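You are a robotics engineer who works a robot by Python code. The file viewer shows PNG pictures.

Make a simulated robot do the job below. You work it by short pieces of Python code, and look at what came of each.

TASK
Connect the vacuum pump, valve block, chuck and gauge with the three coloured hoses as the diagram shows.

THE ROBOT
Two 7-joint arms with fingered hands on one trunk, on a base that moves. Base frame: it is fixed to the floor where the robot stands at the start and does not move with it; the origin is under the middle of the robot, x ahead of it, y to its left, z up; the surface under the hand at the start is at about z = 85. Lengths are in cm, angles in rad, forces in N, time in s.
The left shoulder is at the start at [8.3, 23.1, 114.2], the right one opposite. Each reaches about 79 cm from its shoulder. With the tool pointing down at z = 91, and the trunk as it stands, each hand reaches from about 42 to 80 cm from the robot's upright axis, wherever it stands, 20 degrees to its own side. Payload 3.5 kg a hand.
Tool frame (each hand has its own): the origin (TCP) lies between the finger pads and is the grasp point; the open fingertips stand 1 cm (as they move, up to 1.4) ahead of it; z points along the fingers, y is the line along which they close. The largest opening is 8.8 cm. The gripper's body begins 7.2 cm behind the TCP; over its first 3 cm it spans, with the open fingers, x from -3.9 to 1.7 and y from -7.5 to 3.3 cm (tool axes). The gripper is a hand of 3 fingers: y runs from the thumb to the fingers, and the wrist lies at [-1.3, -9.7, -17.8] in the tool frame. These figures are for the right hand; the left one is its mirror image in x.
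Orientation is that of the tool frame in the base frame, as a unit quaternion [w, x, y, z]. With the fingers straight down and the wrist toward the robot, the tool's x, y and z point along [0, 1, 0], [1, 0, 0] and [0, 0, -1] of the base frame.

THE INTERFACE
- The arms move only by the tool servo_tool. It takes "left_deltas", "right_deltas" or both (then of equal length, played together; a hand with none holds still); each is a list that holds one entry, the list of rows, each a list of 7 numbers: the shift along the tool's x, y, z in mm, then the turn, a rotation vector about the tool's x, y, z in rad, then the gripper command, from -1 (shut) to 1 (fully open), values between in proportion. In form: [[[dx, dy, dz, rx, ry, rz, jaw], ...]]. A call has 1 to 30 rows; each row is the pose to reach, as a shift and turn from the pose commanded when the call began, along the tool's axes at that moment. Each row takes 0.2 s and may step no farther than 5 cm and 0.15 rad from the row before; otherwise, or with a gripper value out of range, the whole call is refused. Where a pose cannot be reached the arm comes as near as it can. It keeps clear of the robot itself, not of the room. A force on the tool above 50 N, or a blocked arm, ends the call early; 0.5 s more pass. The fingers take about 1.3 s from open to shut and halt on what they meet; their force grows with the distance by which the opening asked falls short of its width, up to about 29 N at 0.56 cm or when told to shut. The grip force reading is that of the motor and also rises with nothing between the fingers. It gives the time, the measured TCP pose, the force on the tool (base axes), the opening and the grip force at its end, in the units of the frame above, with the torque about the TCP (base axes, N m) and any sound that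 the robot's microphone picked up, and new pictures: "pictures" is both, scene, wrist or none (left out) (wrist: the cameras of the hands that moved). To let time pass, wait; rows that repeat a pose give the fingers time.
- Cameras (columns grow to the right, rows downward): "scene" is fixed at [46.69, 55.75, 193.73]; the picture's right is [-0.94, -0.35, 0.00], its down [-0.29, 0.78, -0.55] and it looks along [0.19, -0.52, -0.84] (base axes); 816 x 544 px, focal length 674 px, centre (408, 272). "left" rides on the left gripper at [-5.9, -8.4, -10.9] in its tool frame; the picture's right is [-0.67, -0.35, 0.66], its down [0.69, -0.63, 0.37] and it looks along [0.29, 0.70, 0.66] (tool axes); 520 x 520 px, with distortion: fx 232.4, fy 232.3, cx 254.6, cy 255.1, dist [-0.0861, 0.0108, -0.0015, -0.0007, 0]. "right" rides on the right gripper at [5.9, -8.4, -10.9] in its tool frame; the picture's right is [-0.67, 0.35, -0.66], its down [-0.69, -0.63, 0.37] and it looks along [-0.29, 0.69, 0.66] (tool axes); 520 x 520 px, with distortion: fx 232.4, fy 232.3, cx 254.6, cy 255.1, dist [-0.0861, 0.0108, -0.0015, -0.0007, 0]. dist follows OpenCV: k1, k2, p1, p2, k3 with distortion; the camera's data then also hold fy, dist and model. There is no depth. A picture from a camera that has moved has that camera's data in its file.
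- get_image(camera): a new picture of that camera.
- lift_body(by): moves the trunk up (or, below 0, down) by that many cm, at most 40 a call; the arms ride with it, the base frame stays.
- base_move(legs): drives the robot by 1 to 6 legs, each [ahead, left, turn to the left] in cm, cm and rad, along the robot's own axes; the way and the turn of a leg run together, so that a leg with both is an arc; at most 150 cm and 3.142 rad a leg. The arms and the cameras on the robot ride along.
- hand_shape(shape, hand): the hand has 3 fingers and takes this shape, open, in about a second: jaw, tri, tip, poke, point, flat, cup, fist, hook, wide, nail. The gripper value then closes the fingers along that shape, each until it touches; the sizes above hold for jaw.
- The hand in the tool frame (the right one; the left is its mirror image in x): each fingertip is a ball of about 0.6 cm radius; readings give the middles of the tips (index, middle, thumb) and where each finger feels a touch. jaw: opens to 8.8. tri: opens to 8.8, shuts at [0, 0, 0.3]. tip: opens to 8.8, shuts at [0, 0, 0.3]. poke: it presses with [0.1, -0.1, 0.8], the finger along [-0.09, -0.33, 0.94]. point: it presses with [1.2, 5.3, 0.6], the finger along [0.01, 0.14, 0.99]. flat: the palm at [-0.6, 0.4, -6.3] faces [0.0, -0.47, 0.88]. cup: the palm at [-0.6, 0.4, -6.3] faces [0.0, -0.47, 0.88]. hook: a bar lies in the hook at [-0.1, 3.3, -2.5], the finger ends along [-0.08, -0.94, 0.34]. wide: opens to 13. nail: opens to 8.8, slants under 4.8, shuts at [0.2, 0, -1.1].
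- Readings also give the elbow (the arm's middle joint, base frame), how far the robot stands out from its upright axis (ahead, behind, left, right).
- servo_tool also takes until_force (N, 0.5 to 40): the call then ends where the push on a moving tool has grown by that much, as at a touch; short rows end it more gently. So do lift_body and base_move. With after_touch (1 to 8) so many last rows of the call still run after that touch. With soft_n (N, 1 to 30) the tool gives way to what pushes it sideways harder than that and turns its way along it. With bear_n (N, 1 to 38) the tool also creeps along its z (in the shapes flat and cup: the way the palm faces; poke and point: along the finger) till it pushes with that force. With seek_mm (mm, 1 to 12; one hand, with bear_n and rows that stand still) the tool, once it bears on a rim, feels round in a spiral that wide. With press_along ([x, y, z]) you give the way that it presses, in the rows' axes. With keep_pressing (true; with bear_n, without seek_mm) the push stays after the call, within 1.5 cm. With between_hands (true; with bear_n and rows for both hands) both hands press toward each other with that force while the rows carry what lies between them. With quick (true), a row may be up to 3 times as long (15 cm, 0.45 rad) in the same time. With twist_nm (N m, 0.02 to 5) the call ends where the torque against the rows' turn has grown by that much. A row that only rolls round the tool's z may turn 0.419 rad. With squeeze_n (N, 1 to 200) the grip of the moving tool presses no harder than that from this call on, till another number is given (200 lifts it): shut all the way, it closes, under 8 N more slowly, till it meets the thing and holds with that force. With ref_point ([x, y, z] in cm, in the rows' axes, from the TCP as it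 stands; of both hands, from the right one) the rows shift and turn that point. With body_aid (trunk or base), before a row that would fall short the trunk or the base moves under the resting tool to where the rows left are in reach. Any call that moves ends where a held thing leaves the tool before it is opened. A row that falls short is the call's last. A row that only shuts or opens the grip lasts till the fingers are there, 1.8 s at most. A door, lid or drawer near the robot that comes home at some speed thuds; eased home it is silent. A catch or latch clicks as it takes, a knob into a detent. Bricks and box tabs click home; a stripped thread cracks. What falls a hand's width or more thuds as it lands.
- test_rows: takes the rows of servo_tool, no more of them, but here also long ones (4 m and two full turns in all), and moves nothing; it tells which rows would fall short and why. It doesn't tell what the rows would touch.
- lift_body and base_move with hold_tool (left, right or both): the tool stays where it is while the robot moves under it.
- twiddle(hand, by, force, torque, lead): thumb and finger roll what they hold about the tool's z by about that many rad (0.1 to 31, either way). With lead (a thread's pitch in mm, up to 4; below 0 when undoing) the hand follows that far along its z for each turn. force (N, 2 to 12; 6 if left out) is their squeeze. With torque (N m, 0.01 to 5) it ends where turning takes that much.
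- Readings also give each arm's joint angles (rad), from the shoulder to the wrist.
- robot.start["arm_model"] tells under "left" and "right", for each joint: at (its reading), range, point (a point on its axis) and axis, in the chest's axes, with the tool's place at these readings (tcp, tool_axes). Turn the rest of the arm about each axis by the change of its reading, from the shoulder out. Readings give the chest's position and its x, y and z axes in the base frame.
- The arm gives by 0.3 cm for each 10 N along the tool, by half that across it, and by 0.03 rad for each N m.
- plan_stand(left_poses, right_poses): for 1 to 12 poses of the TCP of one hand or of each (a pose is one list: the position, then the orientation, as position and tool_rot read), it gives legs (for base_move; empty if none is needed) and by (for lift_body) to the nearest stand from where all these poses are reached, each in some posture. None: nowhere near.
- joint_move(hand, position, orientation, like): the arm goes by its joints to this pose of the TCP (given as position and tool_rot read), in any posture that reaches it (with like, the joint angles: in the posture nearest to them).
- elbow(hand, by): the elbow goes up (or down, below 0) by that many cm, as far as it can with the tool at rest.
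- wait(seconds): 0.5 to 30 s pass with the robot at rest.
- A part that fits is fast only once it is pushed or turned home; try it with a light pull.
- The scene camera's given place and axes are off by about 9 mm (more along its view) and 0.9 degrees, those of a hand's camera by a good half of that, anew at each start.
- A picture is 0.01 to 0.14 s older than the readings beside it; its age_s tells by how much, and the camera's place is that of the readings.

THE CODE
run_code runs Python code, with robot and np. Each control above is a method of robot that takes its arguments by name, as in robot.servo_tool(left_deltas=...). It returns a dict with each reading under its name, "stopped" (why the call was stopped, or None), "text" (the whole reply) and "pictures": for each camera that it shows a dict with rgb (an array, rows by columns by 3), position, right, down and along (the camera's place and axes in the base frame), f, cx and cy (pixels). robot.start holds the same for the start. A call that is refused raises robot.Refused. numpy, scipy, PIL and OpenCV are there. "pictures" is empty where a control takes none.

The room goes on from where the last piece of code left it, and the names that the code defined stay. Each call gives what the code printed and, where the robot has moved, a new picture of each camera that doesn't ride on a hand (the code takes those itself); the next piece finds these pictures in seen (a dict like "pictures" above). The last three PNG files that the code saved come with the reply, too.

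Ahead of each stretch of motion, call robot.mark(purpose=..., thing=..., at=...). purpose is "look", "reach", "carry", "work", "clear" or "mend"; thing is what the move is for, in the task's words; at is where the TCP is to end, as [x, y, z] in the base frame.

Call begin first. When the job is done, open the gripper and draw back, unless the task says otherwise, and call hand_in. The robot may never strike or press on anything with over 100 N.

Request:
begin()

```text
The code runs in /workdir/runs/start0.
time: 0.0
left_position: [46.83, 0.11, 113.46]
left_tool_rot: [0.0, 0.706, 0.708, 0.0]
left_ft_force: [1.3, -0.5, -0.7]
left_ft_torque: [-0.03, -0.02, -0.03]
left_opening: 8.74
left_grasp_force: 0.2
left_shape: jaw
left_fingertips: [[-0.49, 4.91, 0.17], [0.96, 5.01, 0.35], [0.04, -4.98, 0.16]]
left_joint angles: [2.135, 0.799, -1.258, 1.862, 2.082, -1.967, 2.178]
left_elbow: [34.08, 30.2, 128.63]
right_position: [37.73, -36.7, 116.45]
right_tool_rot: [-0.002, 0.707, 0.707, 0.001]
right_ft_force: [-0.1, 0.0, -0.2]
right_ft_torque: [0.0, 0.02, 0.0]
right_opening: 8.75
right_grasp_force: 0.0
right_shape: jaw
right_fingertips: [[0.51, 4.9, 0.21], [-0.93, 5.0, 0.3], [0.02, -5.06, 0.15]]
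right_joint angles: [0.901, 2.508, -0.445, 2.147, 2.531, -1.082, 0.646]
right_elbow: [-0.47, -44.67, 133.15]
trunk travel left (down, up): [-20.0, 25.5]
robot x, y, heading: [-0.12, 0.19, -0.001]
stands out: [53.2, 23.0, 35.1, 51.4]
chest position: [2.39, -0.16, 112.16]
chest axes: [[0.9849, 0.0002, -0.1733], [0.0, 1.0, 0.0011], [0.1733, -0.0011, 0.9849]]
at 0 s; pictures: scene
```

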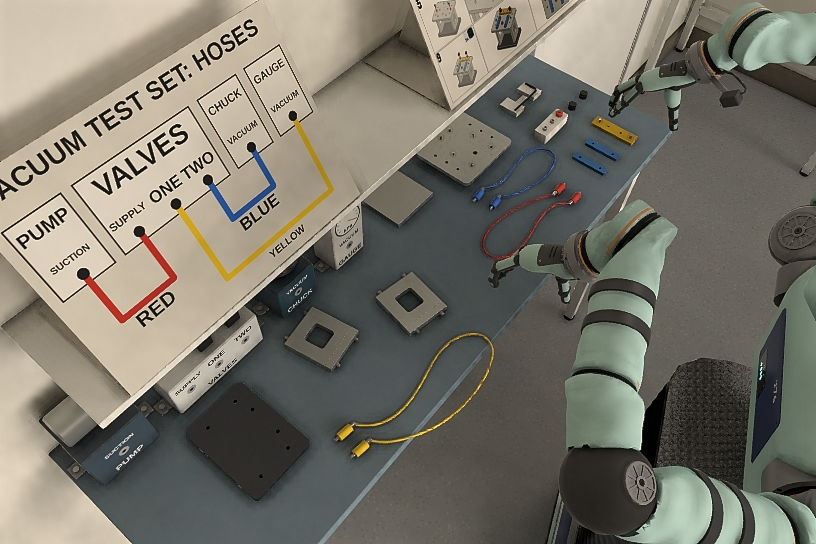

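```python
import numpy as np, cv2, pprint
from PIL import Image
print(robot.start.keys())
pprint.pprint(robot.start['arm_model'])
P={}
for c in ['scene','left','right']:
    r=robot.get_image(camera=c)
    p=r['pictures'][c]
    P[c]=p
    print(c,{k:v for k,v in p.items() if k!='rgb'})
Image.fromarray(P['scene']['rgb']).resize((1632,1088),Image.LANCZOS).save('s.png')
Image.fromarray(P['left']['rgb']).resize((1040,1040),Image.LANCZOS).save('l.png')
Image.fromarray(P['right']['rgb']).resize((1040,1040),Image.LANCZOS).save('r.png')
```

```text
dict_keys(['stopped', 'text', 'time', 'left_position', 'left_tool_rot', 'left_ft_force', 'left_ft_torque', 'left_opening', 'left_grasp_force', 'left_shape', 'left_fingertips', 'left_joint angles', 'left_elbow', 'right_position', 'right_tool_rot', 'right_ft_force', 'right_ft_torque', 'right_opening', 'right_grasp_force', 'right_shape', 'right_fingertips', 'right_joint angles', 'right_elbow', 'trunk travel left (down, up)', 'robot x, y, heading', 'stands out', 'chest position', 'chest axes', 'pictures', 'arm_model'])
{'left': {'at': [2.13541,
                 0.79954,
                 -1.25786,
                 1.86244,
                 2.08218,
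                 -1.96751,
                 2.17782],
          'axis': [[0.0006, -0.9557, -0.2945],
                   [-0.5371, -0.2487, 0.806],
                   [-0.7402, -0.3193, -0.5917],
                   [0.6355, -0.0449, -0.7708],
                   [0.0026, 0.9984, -0.056],
                   [-0.8511, 0.493, -0.1807],
                   [-0.7321, 0.0005, 0.6813]],
          'point': [[3.7, 17.42, 0.06],
                    [5.38, 23.26, 2.98],
                    [12.07, 26.15, 8.33],
                    [28.3, 30.14, 21.48],
                    [30.51, 21.11, 23.83],
                    [30.46, 1.7, 24.92],
                    [34.49, 1.7, 21.17]],
          'range': [[-1.15192, 2.96706],
                    [-0.40143, 2.56563],
                    [-2.56563, 2.56563],
                    [0.03491, 2.51327],
                    [-2.86234, 2.86234],
                    [-2.86234, 2.86234],
                    [-3.00197, 3.00197]],
          'slides': [False, False, False, False, False, False, False],
          'tcp': [43.11, 0.41, 9.1],
          'tool_axes': [[-0.0008, 1.0, -0.0016],
                        [0.9846, 0.0011, 0.1747],
                        [0.1747, -0.0015, -0.9846]]},
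 'right': {'at': [0.90059,
                  2.50751,
                  -0.44576,
                  2.14745,
                  2.53143,
                  -1.08123,
                  0.64507],
           'axis': [[-0.0009, -0.955, 0.2966],
                    [-0.6194, -0.2323, -0.75],
                    [-0.4675, -0.6583, 0.59],
                    [-0.302, 0.7462, 0.5933],
                    [0.9513, 0.2758, 0.1374],
                    [0.7205, -0.6922, 0.0413],
                    [0.7322, -0.0011, -0.6811]],
           'point': [[3.7, -17.18, 0.1],
                     [5.26, -23.69, 0.83],
                     [1.03, -29.64, 6.16],
                     [-6.42, -43.8, 20.18],
                     [2.46, -43.03, 23.73],
                     [20.95, -37.67, 26.4],
                     [24.98, -37.67, 22.65]],
           'range': [[-1.15192, 2.96706],
                     [-0.40143, 2.56563],
                     [-2.56563, 2.56563],
                     [0.03491, 2.51327],
                     [-2.86234, 2.86234],
                     [-2.86234, 2.86234],
                     [-3.00197, 3.00197]],
           'slides': [False, False, False, False, False, False, False],
           'tcp': [33.6, -36.42, 10.59],
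           'tool_axes': [[0.0005, 1.0, -0.001],
                         [0.9846, -0.0003, 0.1749],
                         [0.1749, -0.0011, -0.9846]]}}
scene {'position': array([ 46.69,  55.75, 193.73]), 'right': array([-0.9372, -0.3487,  0.    ]), 'down': array([-0.2913,  0.783 , -0.5495]), 'along': array([ 0.1916, -0.5151, -0.8355]), 'f': 674.3, 'cx': 408.0, 'cy': 272.0, 'age_s': 0.09}
left {'position': array([ 38.45,  -5.74, 124.34]), 'right': array([-0.349 , -0.6702, -0.6551]), 'down': array([-0.6309,  0.6849, -0.3645]), 'along': array([ 0.6929,  0.2861, -0.6618]), 'f': 232.4, 'cx': 254.6, 'cy': 255.1, 'fy': 232.3, 'dist': array([-0.0861,  0.0108, -0.0015, -0.0007,  0.    ]), 'model': 'radial', 'age_s': 0.089}
right {'position': array([ 29.21, -30.81, 127.42]), 'right': array([ 0.3475, -0.6701,  0.6559]), 'down': array([-0.6307, -0.6846, -0.3653]), 'along': array([ 0.6939, -0.2868, -0.6605]), 'f': 232.4, 'cx': 254.6, 'cy': 255.1, 'fy': 232.3, 'dist': array([-0.0861,  0.0108, -0.0015, -0.0007,  0.    ]), 'model': 'radial', 'age_s': 0.12}
at 0 s; pictures: s.png, l.png, r.png
```

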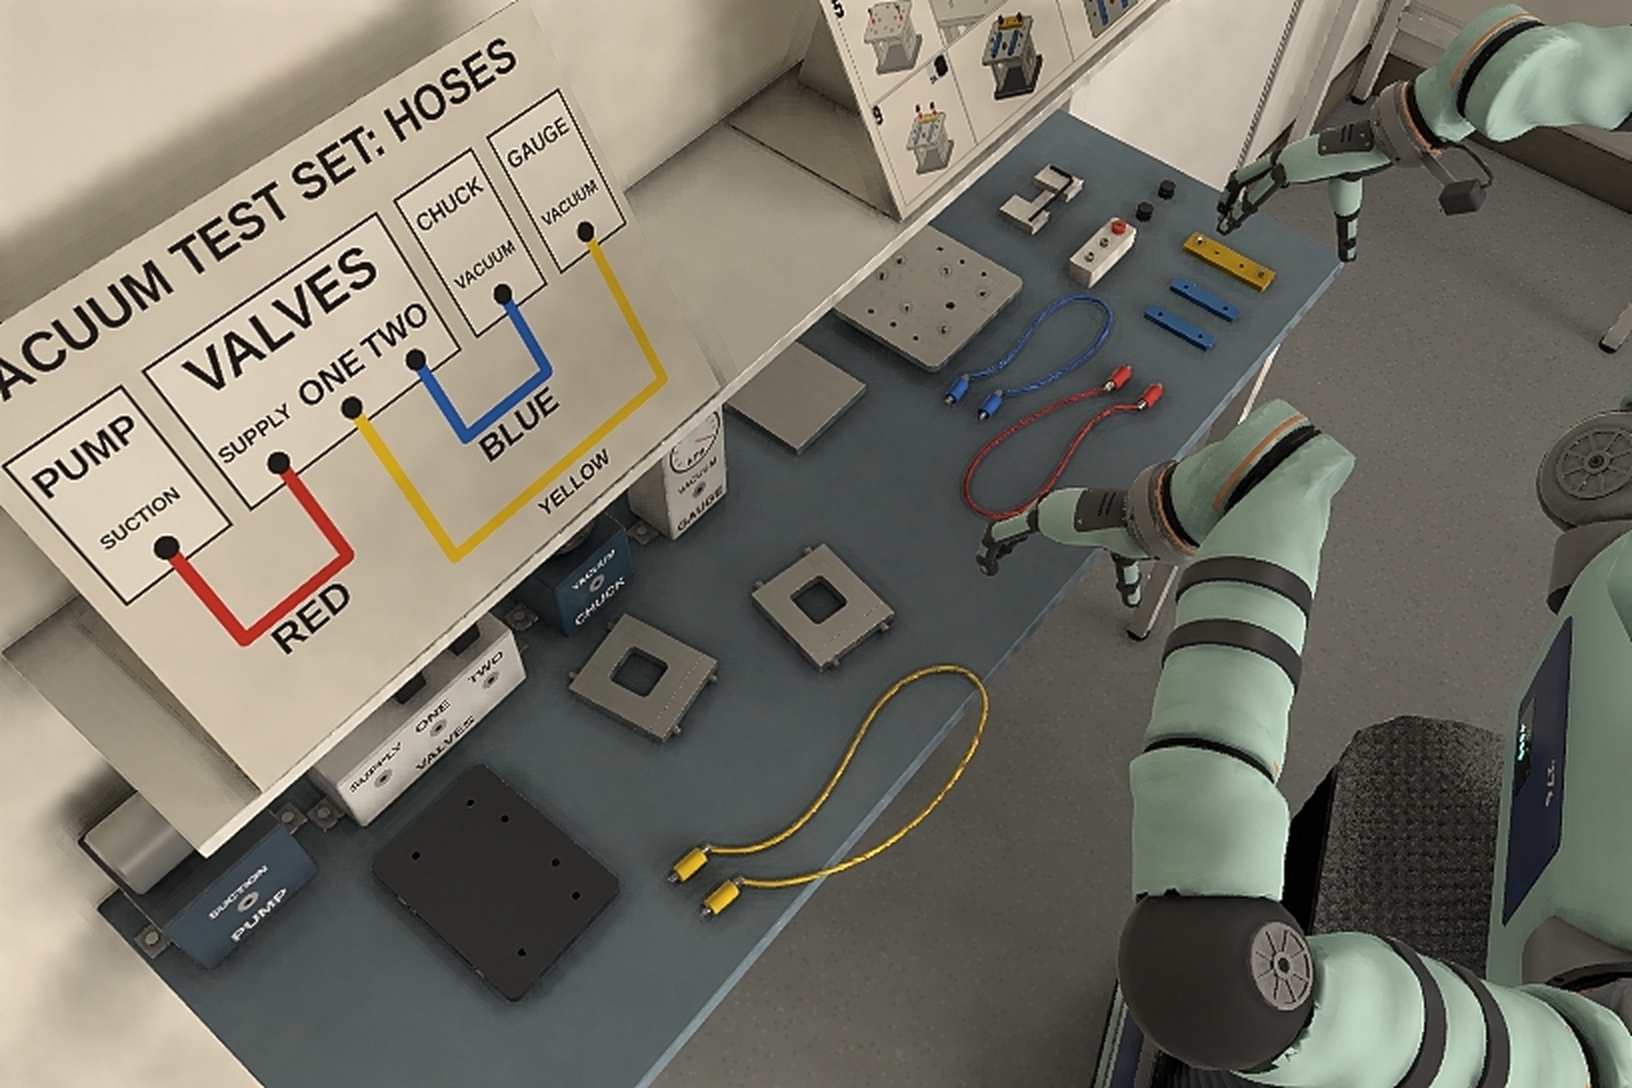

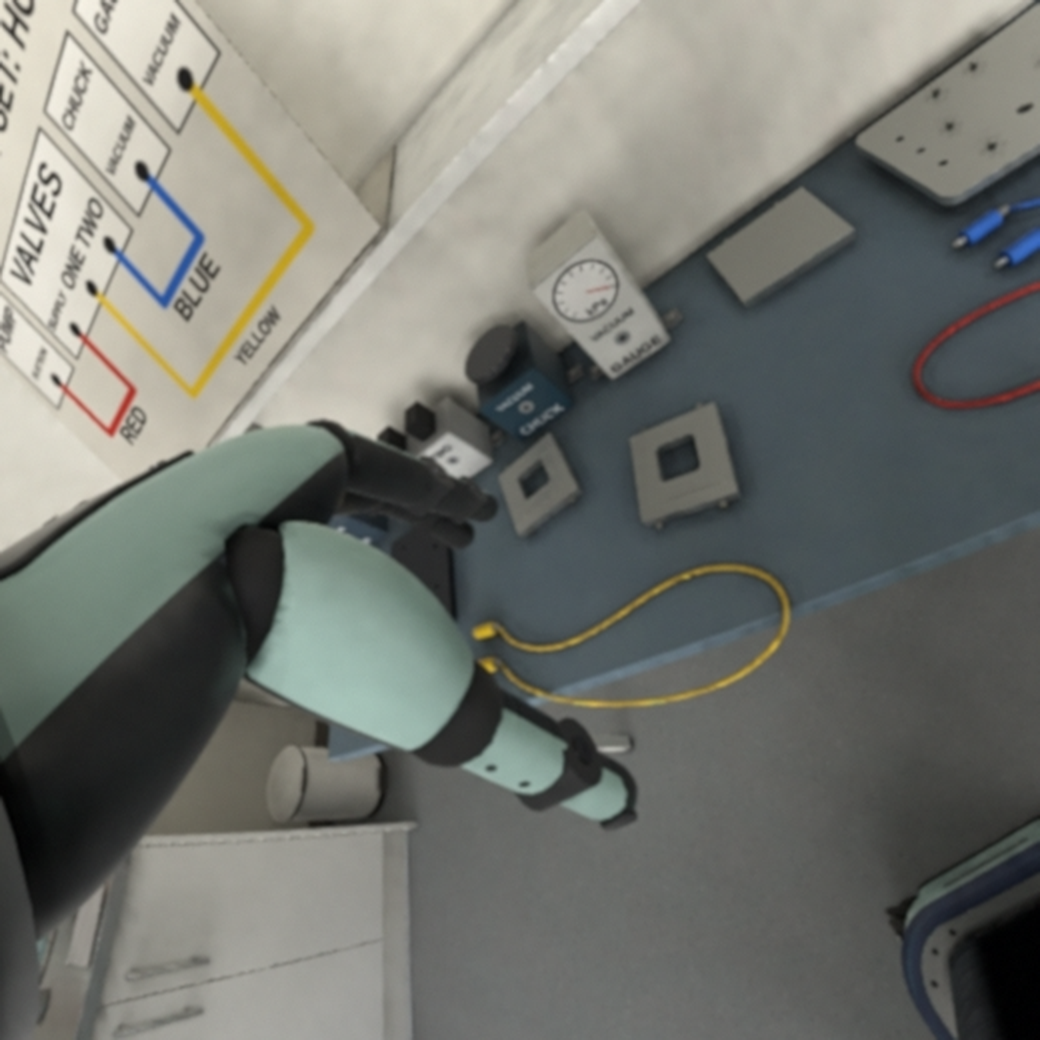

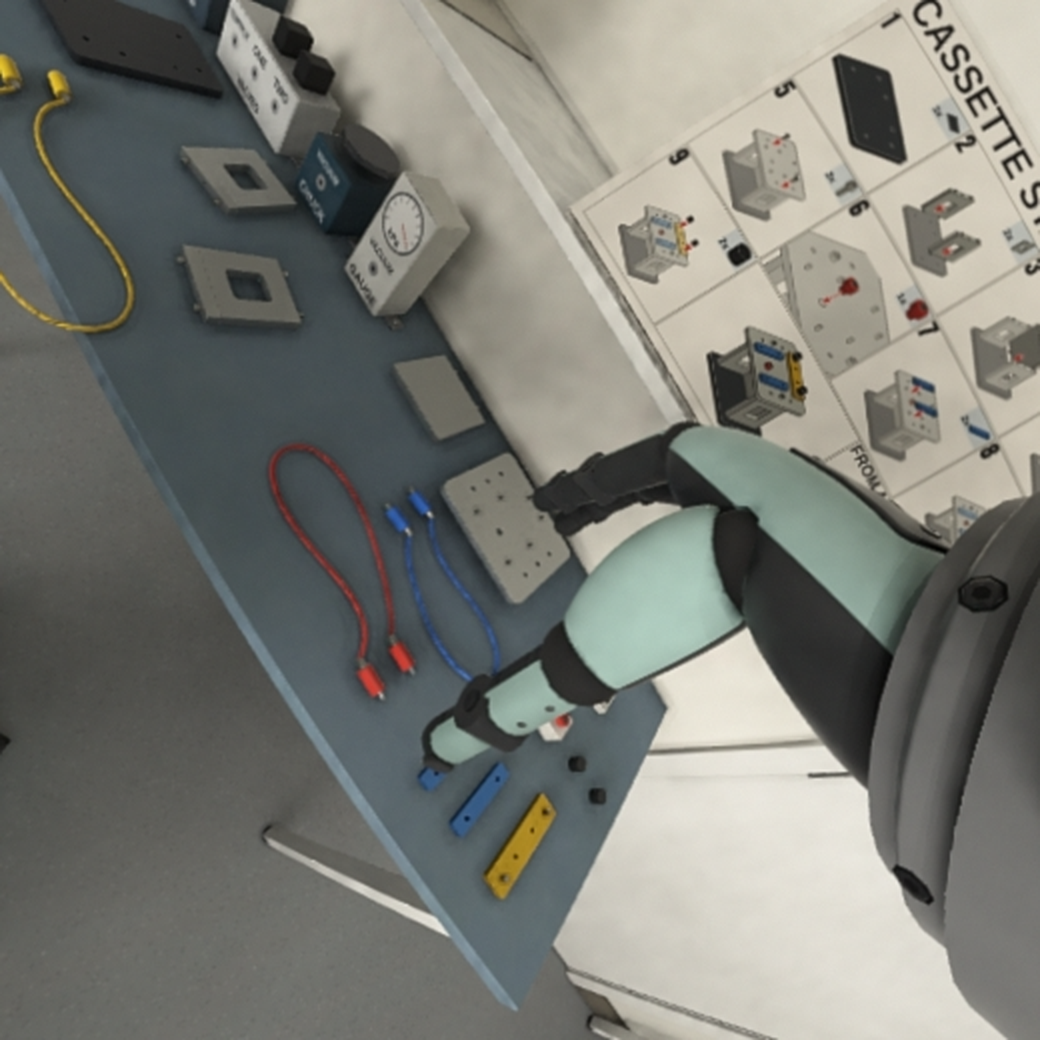

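```python
from scipy.spatial.transform import Rotation as Rot
np.set_printoptions(precision=3,suppress=True,linewidth=160)
def ray(p,u,v):
    if 'dist' in p:
        K=np.array([[p['f'],0,p['cx']],[0,p['fy'],p['cy']],[0,0,1.]])
        x,y=cv2.undistortPointsIter(np.array([[[u,v]]],float),K,np.array(p['dist']),None,None,(cv2.TERM_CRITERIA_COUNT|cv2.TERM_CRITERIA_EPS,100,1e-10))[0,0]
    else:
        x,y=(u-p['cx'])/p['f'],(v-p['cy'])/p['f']
    d=x*np.array(p['right'])+y*np.array(p['down'])+np.array(p['along'])
    return np.array(p['position'],float),d/np.linalg.norm(d)
def onz(p,u,v,z):
    o,d=ray(p,u,v); return o+d*(z-o[2])/d[2]
def proj(p,X):
    X=np.atleast_2d(X)-np.array(p['position'])
    x=X@np.array(p['right']);y=X@np.array(p['down']);z=X@np.array(p['along'])
    x=x/z;y=y/z
    if 'dist' in p:
        k1,k2,p1,p2,k3=p['dist'];r2=x*x+y*y;f=1+k1*r2+k2*r2*r2
        x,y=x*f+2*p1*x*y+p2*(r2+2*x*x),y*f+p1*(r2+2*y*y)+2*p2*x*y
        return np.c_[p['cx']+p['f']*x,p['cy']+p['fy']*y]
    return np.c_[p['cx']+p['f']*x,p['cy']+p['f']*y]
def tri(obs):
    A=np.zeros((3,3));b=np.zeros(3);rs=[]
    for p,u,v in obs:
        o,d=ray(p,u,v);M=np.eye(3)-np.outer(d,d);A+=M;b+=M@o;rs.append((o,M))
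    X=np.linalg.solve(A,b)
    return X,[round(float(np.linalg.norm(M@(X-o))),2) for o,M in rs]
def crop(p,x0,y0,x1,y1,s,name,grid=10,pts=None):
    im=p['rgb'] if isinstance(p,dict) else p
    c=cv2.resize(im[y0:y1,x0:x1],None,fx=s,fy=s,interpolation=cv2.INTER_CUBIC).copy()
    if grid:
        for x in range((x0//grid+1)*grid,x1,grid):
            X=int((x-x0+.5)*s);cv2.line(c,(X,0),(X,8),(255,255,0),1)
            if x%(2*grid)==0: cv2.putText(c,str(x),(X-14,22),0,0.45,(255,255,0),1)
        for y in range((y0//grid+1)*grid,y1,grid):
            Y=int((y-y0+.5)*s);cv2.line(c,(0,Y),(8,Y),(255,255,0),1)
            if y%(2*grid)==0: cv2.putText(c,str(y),(10,Y+5),0,0.45,(255,255,0),1)
    if pts is not None:
        for u,v in pts:
            cv2.drawMarker(c,(int((u-x0+.5)*s),int((v-y0+.5)*s)),(0,255,0),cv2.MARKER_CROSS,9,1)
    if name: Image.fromarray(c).save(name)
    return c
def avg(cam,n=6):
    ps=[robot.get_image(camera=cam)['pictures'][cam] for i in range(n)]
    p=dict(ps[-1]);p['rgb']=np.mean([q['rgb'].astype(float) for q in ps],0).round().astype(np.uint8);return p
S0=avg('scene');L0=avg('left');R0=avg('right')
crop(S0,40,300,280,500,5,'a.png')
crop(S0,220,180,460,380,5,'b.png')
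crop(S0,440,120,640,280,6,'c.png')
```

```text
at 0 s; pictures: a.png, b.png, c.png
```

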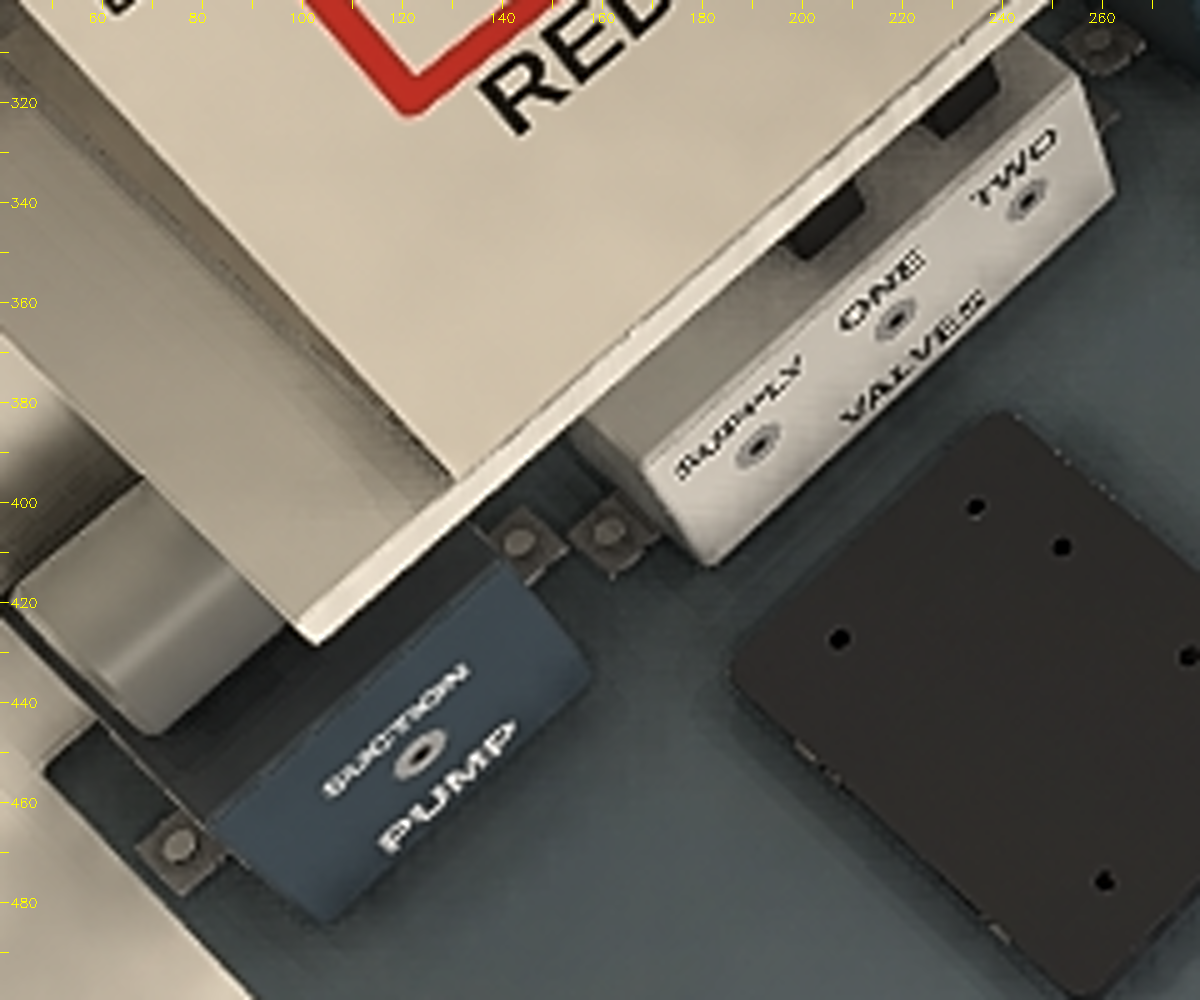

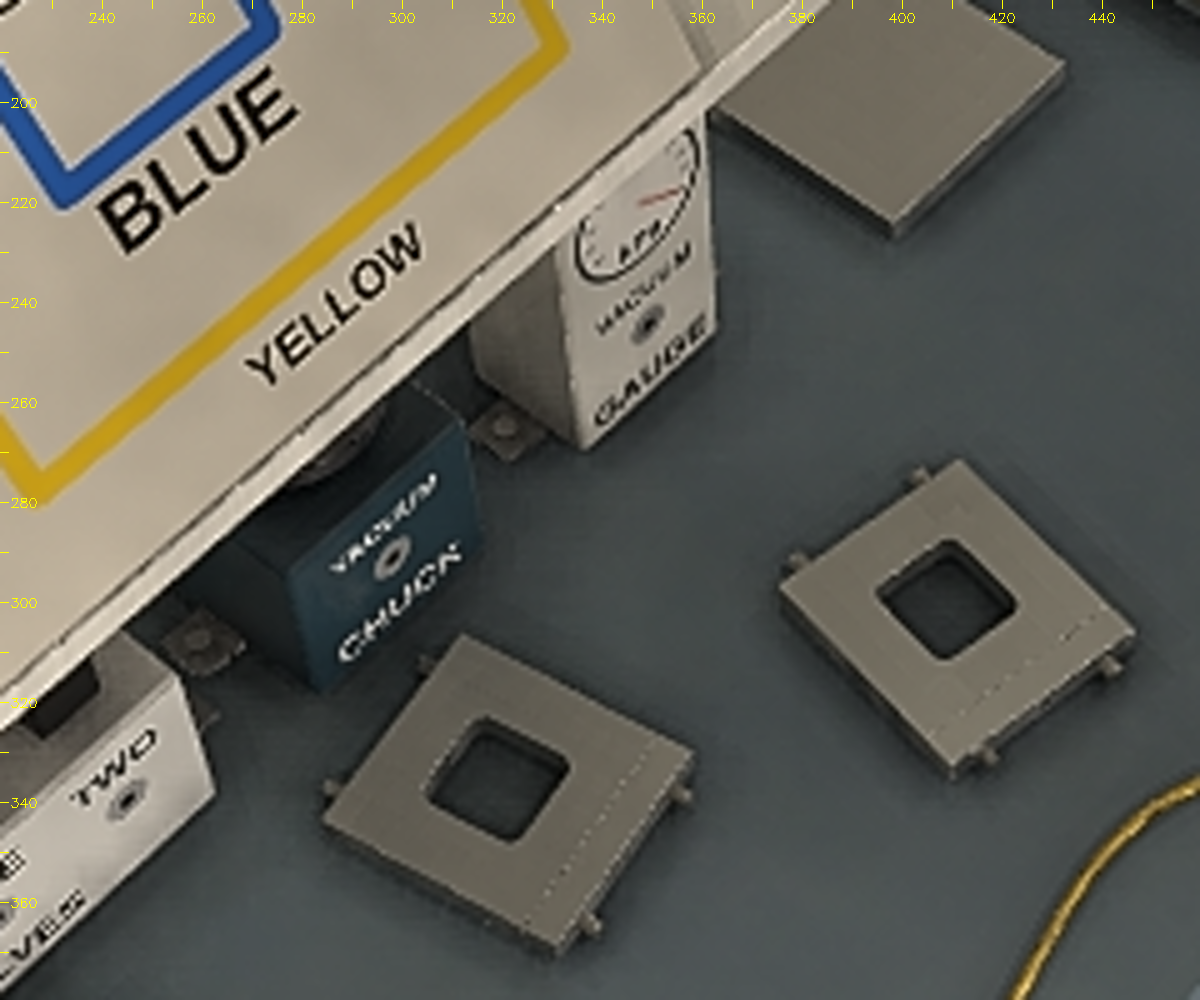

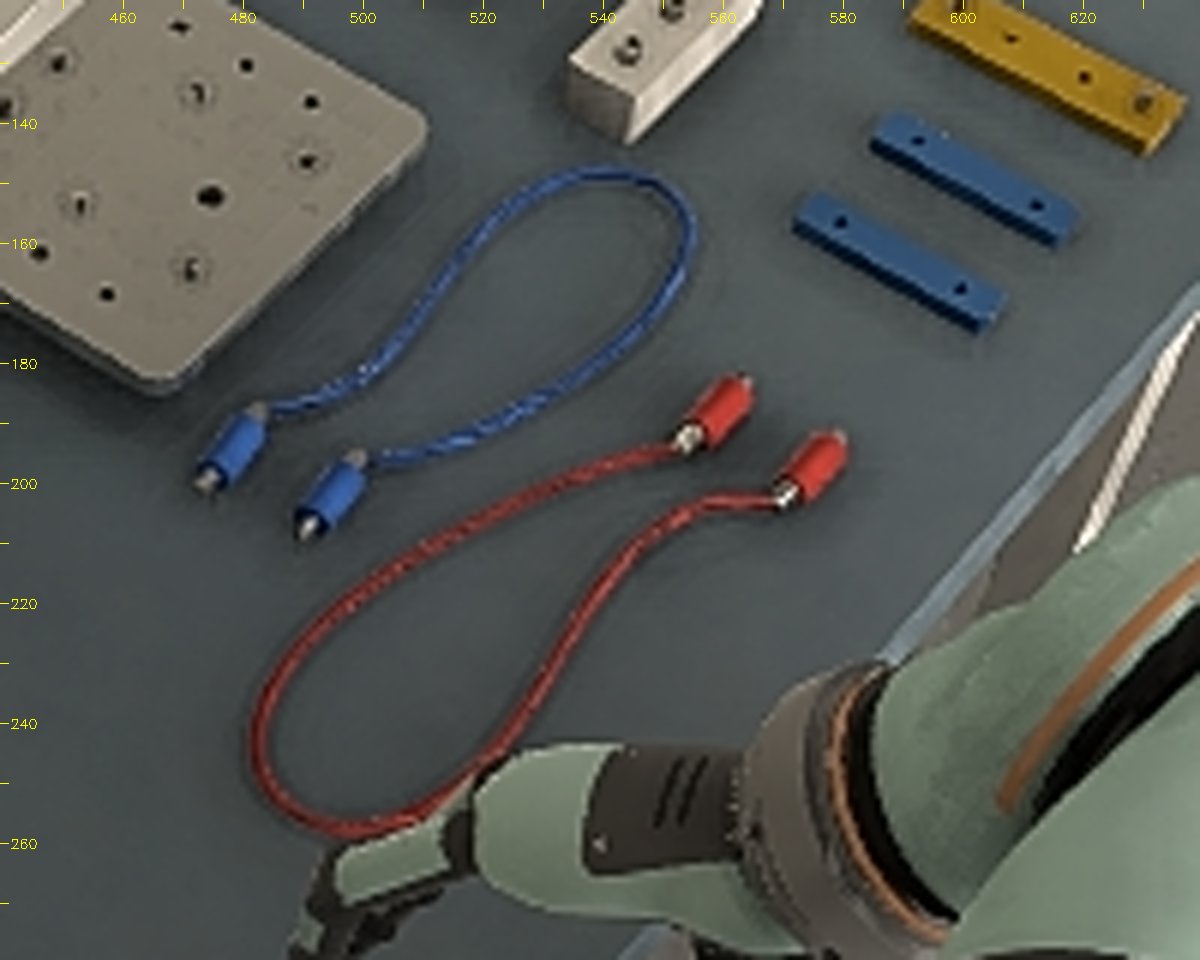

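```python
crop(R0,0,0,260,200,5,'a.png')
crop(R0,110,190,330,460,4,'b.png')
crop(L0,180,80,420,370,4,'c.png')
```

```text
at 0 s; pictures: a.png, b.png, c.png
```

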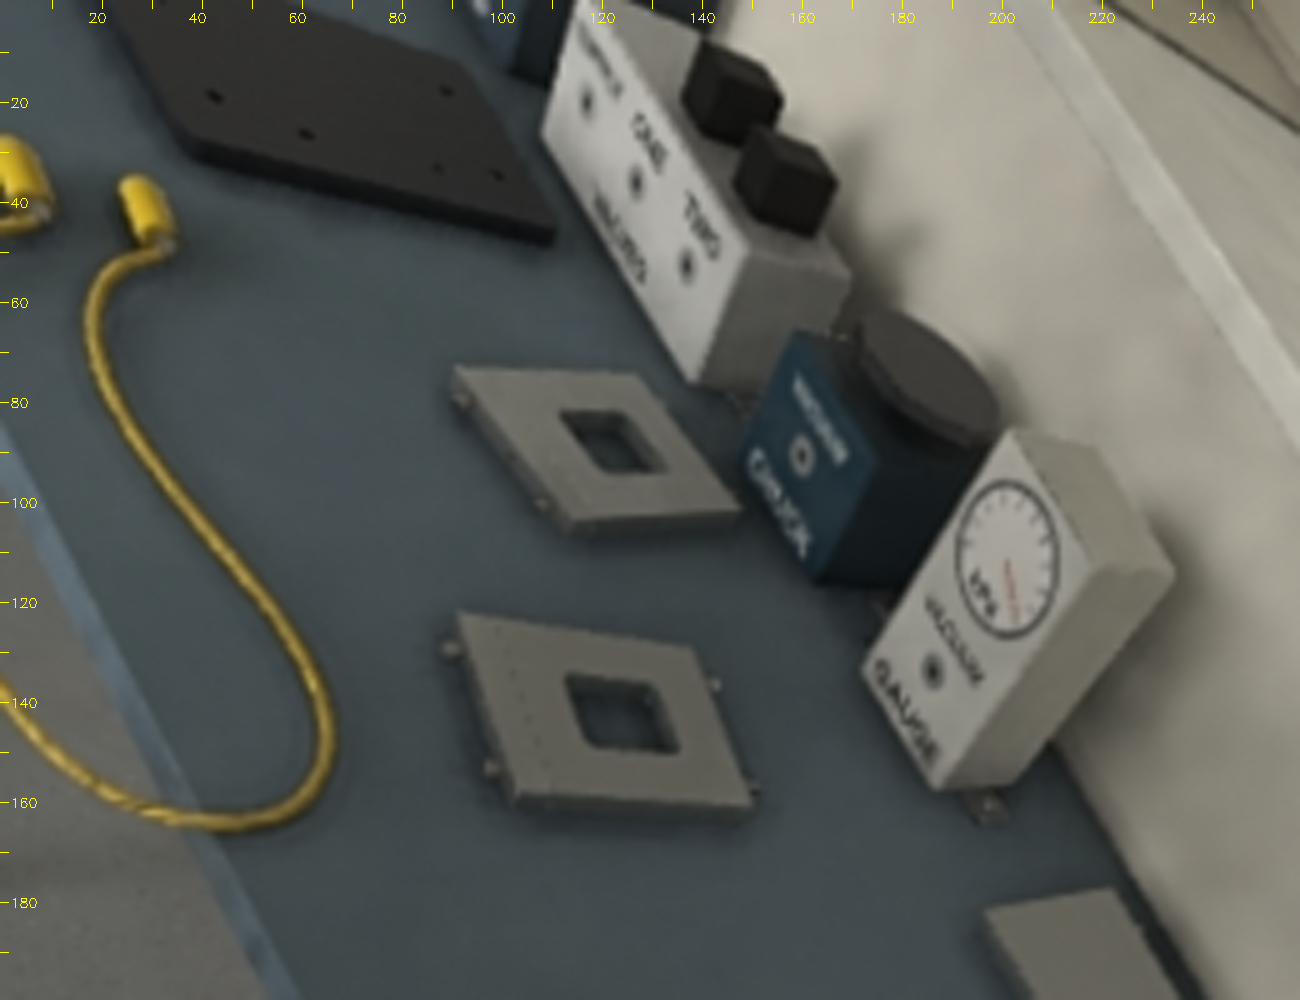

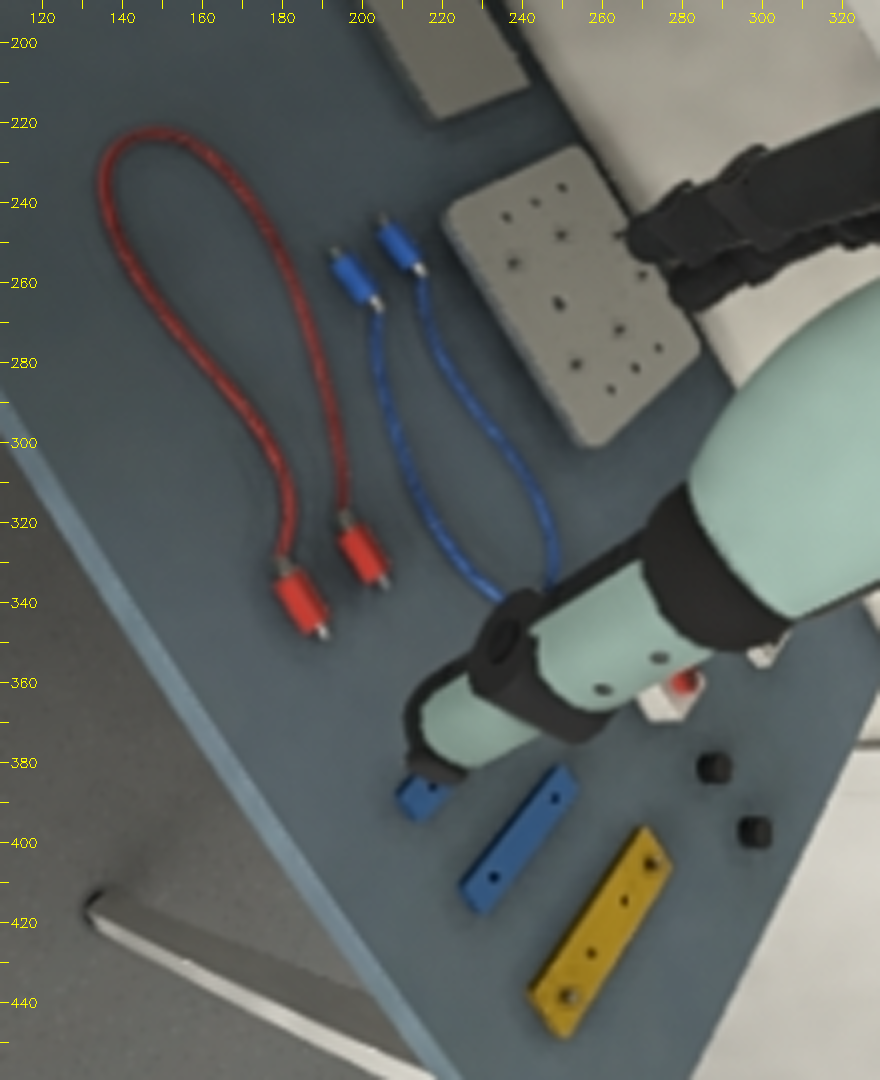

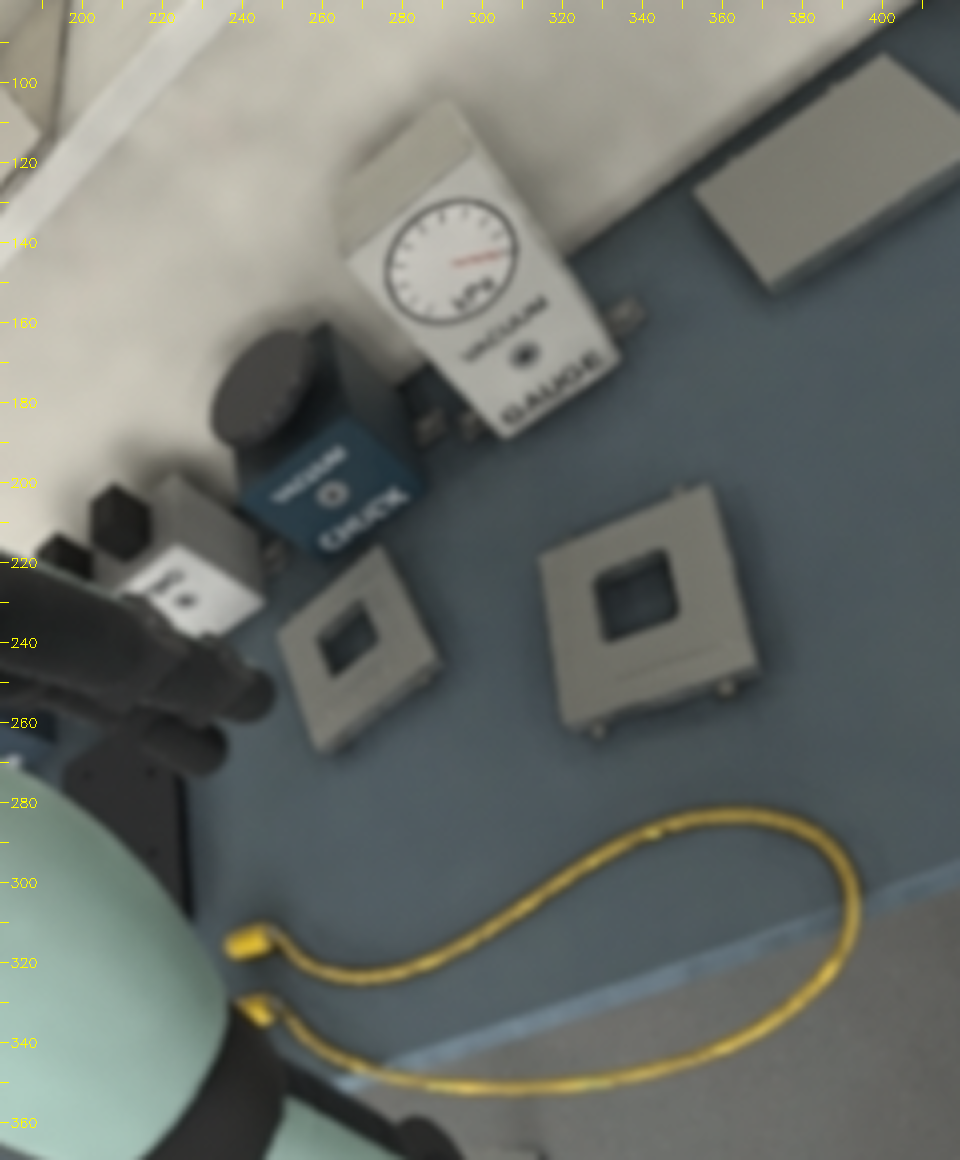

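```python
crop(S0,320,400,400,480,12,'a.png')
crop(L0,400,0,520,220,5,'b.png')
crop(S0,500,40,700,220,5,'c.png')
```

```text
at 0 s; pictures: a.png, b.png, c.png
```

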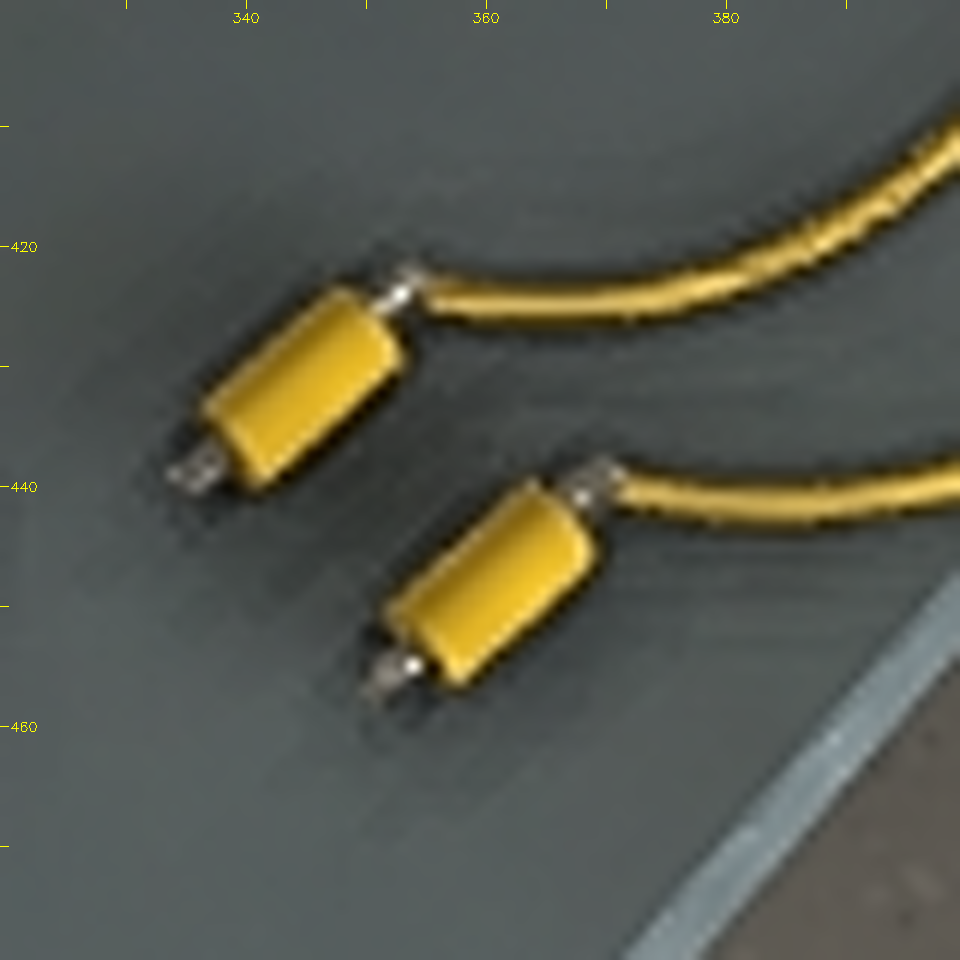

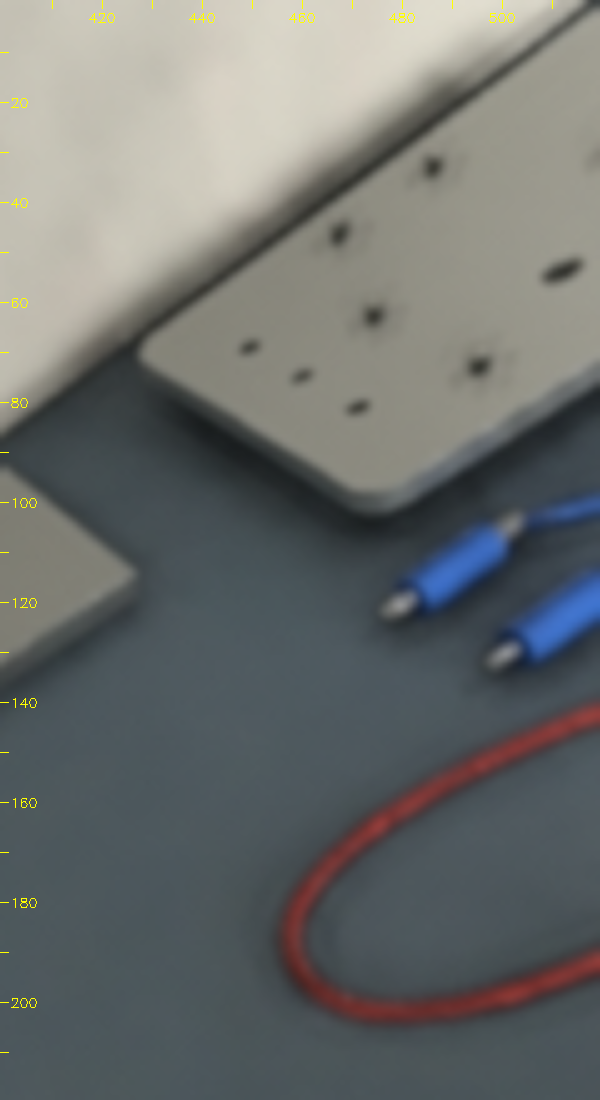

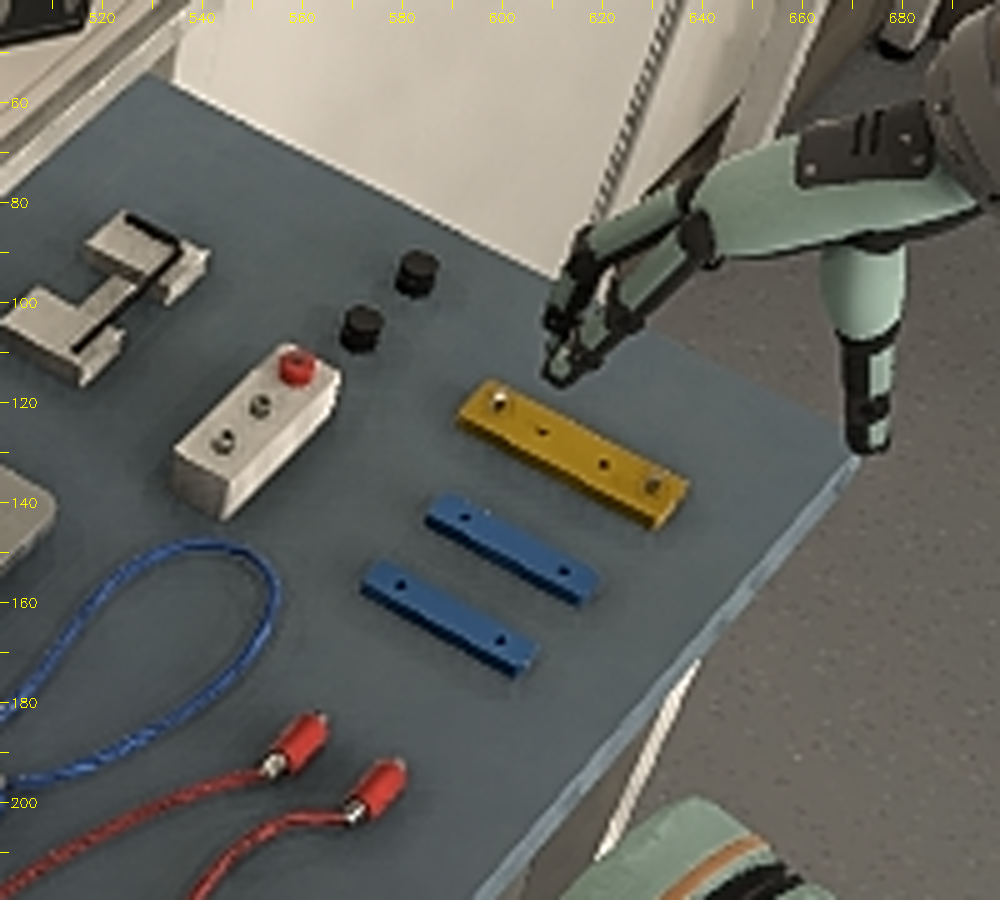

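```python
def c2(x0,y0,s): return lambda X,Y:(x0+X/s-.5,y0+Y/s-.5)
sa=c2(40,300,5);sb=c2(220,180,5);sc=c2(440,120,6);sd=c2(320,400,12);se=c2(500,40,5)
ra=c2(0,0,5);rb=c2(110,190,4);lc=c2(180,80,4);lb=c2(400,0,5)
F={
'pump':{'S0':sa(420,755)},
'supply':{'S0':sa(758,446),'R0':ra(587,104)},
'one':{'S0':sa(897,320),'R0':ra(637,183)},
'two':{'S0':sa(1027,201),'R0':ra(687,266),'L0':lc(186,599)},
'chuck':{'S0':sb(392,557),'R0':ra(802,456),'L0':lc(332,494)},
'gauge':{'S0':sb(648,324),'R0':ra(932,671),'L0':lc(524,355)},
'v_bl':{'S0':sa(710,568),'R0':ra(541,132)},
'v_br':{'S0':sa(1115,193),'R0':ra(692,383),'L0':lc(265,603)},
'v_tr':{'S0':sa(1077,73),'R0':ra(747,249),'L0':lc(178,546)},
'g_bl':{'S0':sb(585,450),'R0':ra(862,668),'L0':lc(505,440)},
'g_br':{'S0':sb(717,330),'R0':ra(936,790),'L0':lc(621,358)},
'bp1':{'S0':sa(976,507),'R0':ra(497,175)},
'bp2':{'S0':sa(839,639),'R0':ra(447,91)},
'bp3':{'S0':sa(1188,656),'R0':ra(306,134)},
'f2a':{'S0':sb(958,458),'R0':ra(751,803),'L0':lc(711,485)},
'f2b':{'S0':sb(1136,630),'R0':ra(516,793),'L0':lc(757,664)},
'f2c':{'S0':sb(950,765),'R0':ra(459,611),'L0':lc(565,722)},
'f2d':{'S0':sb(780,585),'R0':ra(692,647),'L0':lc(540,558)},
'f1a':{'S0':sb(464,634),'R0':ra(742,509),'L0':lc(380,545)},
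'f1b':{'S0':sb(695,752),'R0':ra(566,520),'L0':lc(440,659)},
'f1c':{'S0':sb(553,940),'R0':ra(455,366),'L0':lc(322,751)},
'f1d':{'S0':sb(323,818),'R0':ra(637,374),'L0':lc(278,630)},
'gp_big':{'S0':sc(210,196),'R0':rb(559,304),'L0':lb(562,270)},
'gp1':{'S0':sc(107,294),'R0':rb(507,217),'L0':lb(358,407)},
'gp2':{'S0':sc(40,253),'R0':rb(536,202),'L0':lb(302,376)},
'gp3':{'S0':sc(191,270),'R0':rb(514,263),'L0':lb(479,367)},
'gp4':{'S0':sc(80,205),'R0':rb(561,235),'L0':lb(374,316)},
'gp5':{'S0':sc(311,102),'R0':rb(611,390)},
'gp6':{'S0':sc(246,65),'R0':rb(636,368)},
'gp7':{'S0':sc(181,26),'R0':rb(658,348)},
'bb1':{'S0':sc(918,141),'R0':rb(555,798)},
'bb2':{'S0':sc(1037,205),'R0':rb(494,877)},
'yb1':{'S0':sc(1011,38),'R0':rb(625,901)},
'yb2':{'S0':sc(1084,77),'R0':rb(591,953)},
'blueA':{'S0':sc(232,447),'R0':rb(401,246),'L0':lb(457,567)},
'blueB':{'S0':sc(332,494),'R0':rb(355,279)},
'redA':{'S0':sc(720,410),'R0':rb(364,553)},
'redB':{'S0':sc(816,467),'R0':rb(302,601)},
'yelA':{'S0':sd(303,388),'R0':ra(147,207),'L0':lc(248,943)},
'yelB':{'S0':sd(492,582),'R0':ra(20,172)},
}
IM={'S0':S0,'R0':R0,'L0':L0}
for k,o in F.items():
    if len(o)>1: print(k,*tri([(IM[c],*uv) for c,uv in o.items()]))
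```

```text
supply [98.069 24.642 86.977] [0.65, 0.65]
one [95.953 18.802 87.084] [0.71, 0.71]
two [93.734 13.475 87.298] [0.52, 1.09, 0.8]
chuck [89.511  0.618 86.999] [0.64, 0.9, 0.41]
gauge [ 84.905 -13.143  86.773] [0.91, 0.76, 0.18]
v_bl [99.36  27.977 82.651] [0.65, 0.65]
v_br [92.88  10.183 82.556] [0.5, 1.14, 0.81]
v_tr [92.67  10.026 91.394] [0.5, 1.08, 0.82]
g_bl [86.405 -9.302 82.134] [0.74, 0.91, 0.18]
g_br [ 83.923 -17.167  81.898] [1.08, 0.9, 0.35]
bp1 [91.297 23.122 83.824] [0.63, 0.63]
bp2 [93.346 28.998 83.832] [0.61, 0.61]
bp3 [81.947 25.455 83.795] [0.55, 0.55]
f2a [ 71.875 -13.838  82.759] [0.66, 0.88, 0.77]
f2b [62.648 -8.736 82.479] [0.44, 0.89, 0.86]
f2c [67.327 -0.374 82.84 ] [0.28, 0.9, 0.7]
f2d [76.385 -5.503 83.01 ] [0.53, 0.9, 0.41]
f1a [86.864  0.938 83.36 ] [0.6, 0.97, 0.41]
f1b [76.424  2.642 83.004] [0.22, 0.8, 0.58]
f1c [77.971 11.884 83.321] [0.12, 0.98, 1.04]
f1d [88.245 10.128 83.596] [0.48, 0.98, 0.62]
gp_big [ 69.184 -48.988  84.298] [1.91, 0.84, 1.37]
gp1 [ 71.376 -42.782  84.301] [1.7, 0.85, 1.23]
gp2 [ 74.336 -43.809  84.349] [1.72, 0.88, 1.15]
gp3 [ 68.736 -44.856  84.448] [1.72, 0.84, 1.3]
gp4 [ 73.617 -46.483  84.579] [1.8, 0.88, 1.19]
gp5 [ 67.893 -55.477  82.838] [1.37, 1.37]
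gp6 [ 70.724 -56.331  83.125] [1.45, 1.45]
gp7 [ 73.601 -57.272  83.303] [1.43, 1.43]
bb1 [ 45.833 -67.777  76.584] [1.26, 1.26]
bb2 [ 40.614 -67.375  74.765] [0.96, 0.96]
yb1 [ 43.37  -76.324  75.566] [1.49, 1.49]
yb2 [ 40.088 -76.908  73.661] [1.31, 1.31]
blueA [ 65.165 -39.063  82.142] [1.56, 0.79, 1.45]
blueB [ 61.899 -37.905  81.081] [0.8, 0.8]
redA [ 49.81  -48.144  79.286] [0.76, 0.76]
redB [ 45.821 -46.799  78.946] [0.61, 0.61]
yelA [70.676 22.046 83.451] [0.18, 1.18, 1.32]
yelB [67.562 23.274 83.336] [0.43, 0.43]
at 0 s; pictures: none, as the robot has not moved
```

```python
def q2R(q): return Rot.from_quat([q[1],q[2],q[3],q[0]]).as_matrix()
def R2q(R):
    x,y,z,w=Rot.from_matrix(R).as_quat(); return [float(w),float(x),float(y),float(z)]
st=robot.start
def tips(r,h): 
    return np.array(r[h+'_position'])+np.array(r[h+'_fingertips'])@q2R(r[h+'_tool_rot']).T
tl=tips(st,'left');tr=tips(st,'right')
a=crop(S0,470,230,600,320,8,None,pts=proj(S0,tl))
b=crop(S0,580,60,710,150,8,None,pts=proj(S0,tr))
Image.fromarray(np.vstack([a,b])).save('a.png')
crop(L0,200,220,340,430,5,'b.png',pts=proj(L0,tl))
crop(R0,190,210,330,420,5,'c.png',pts=proj(R0,tr))
print(robot.get_image(camera='left').keys())
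```

```text
dict_keys(['stopped', 'text', 'taken', 'pictures'])
at 0 s; pictures: a.png, b.png, c.png
```

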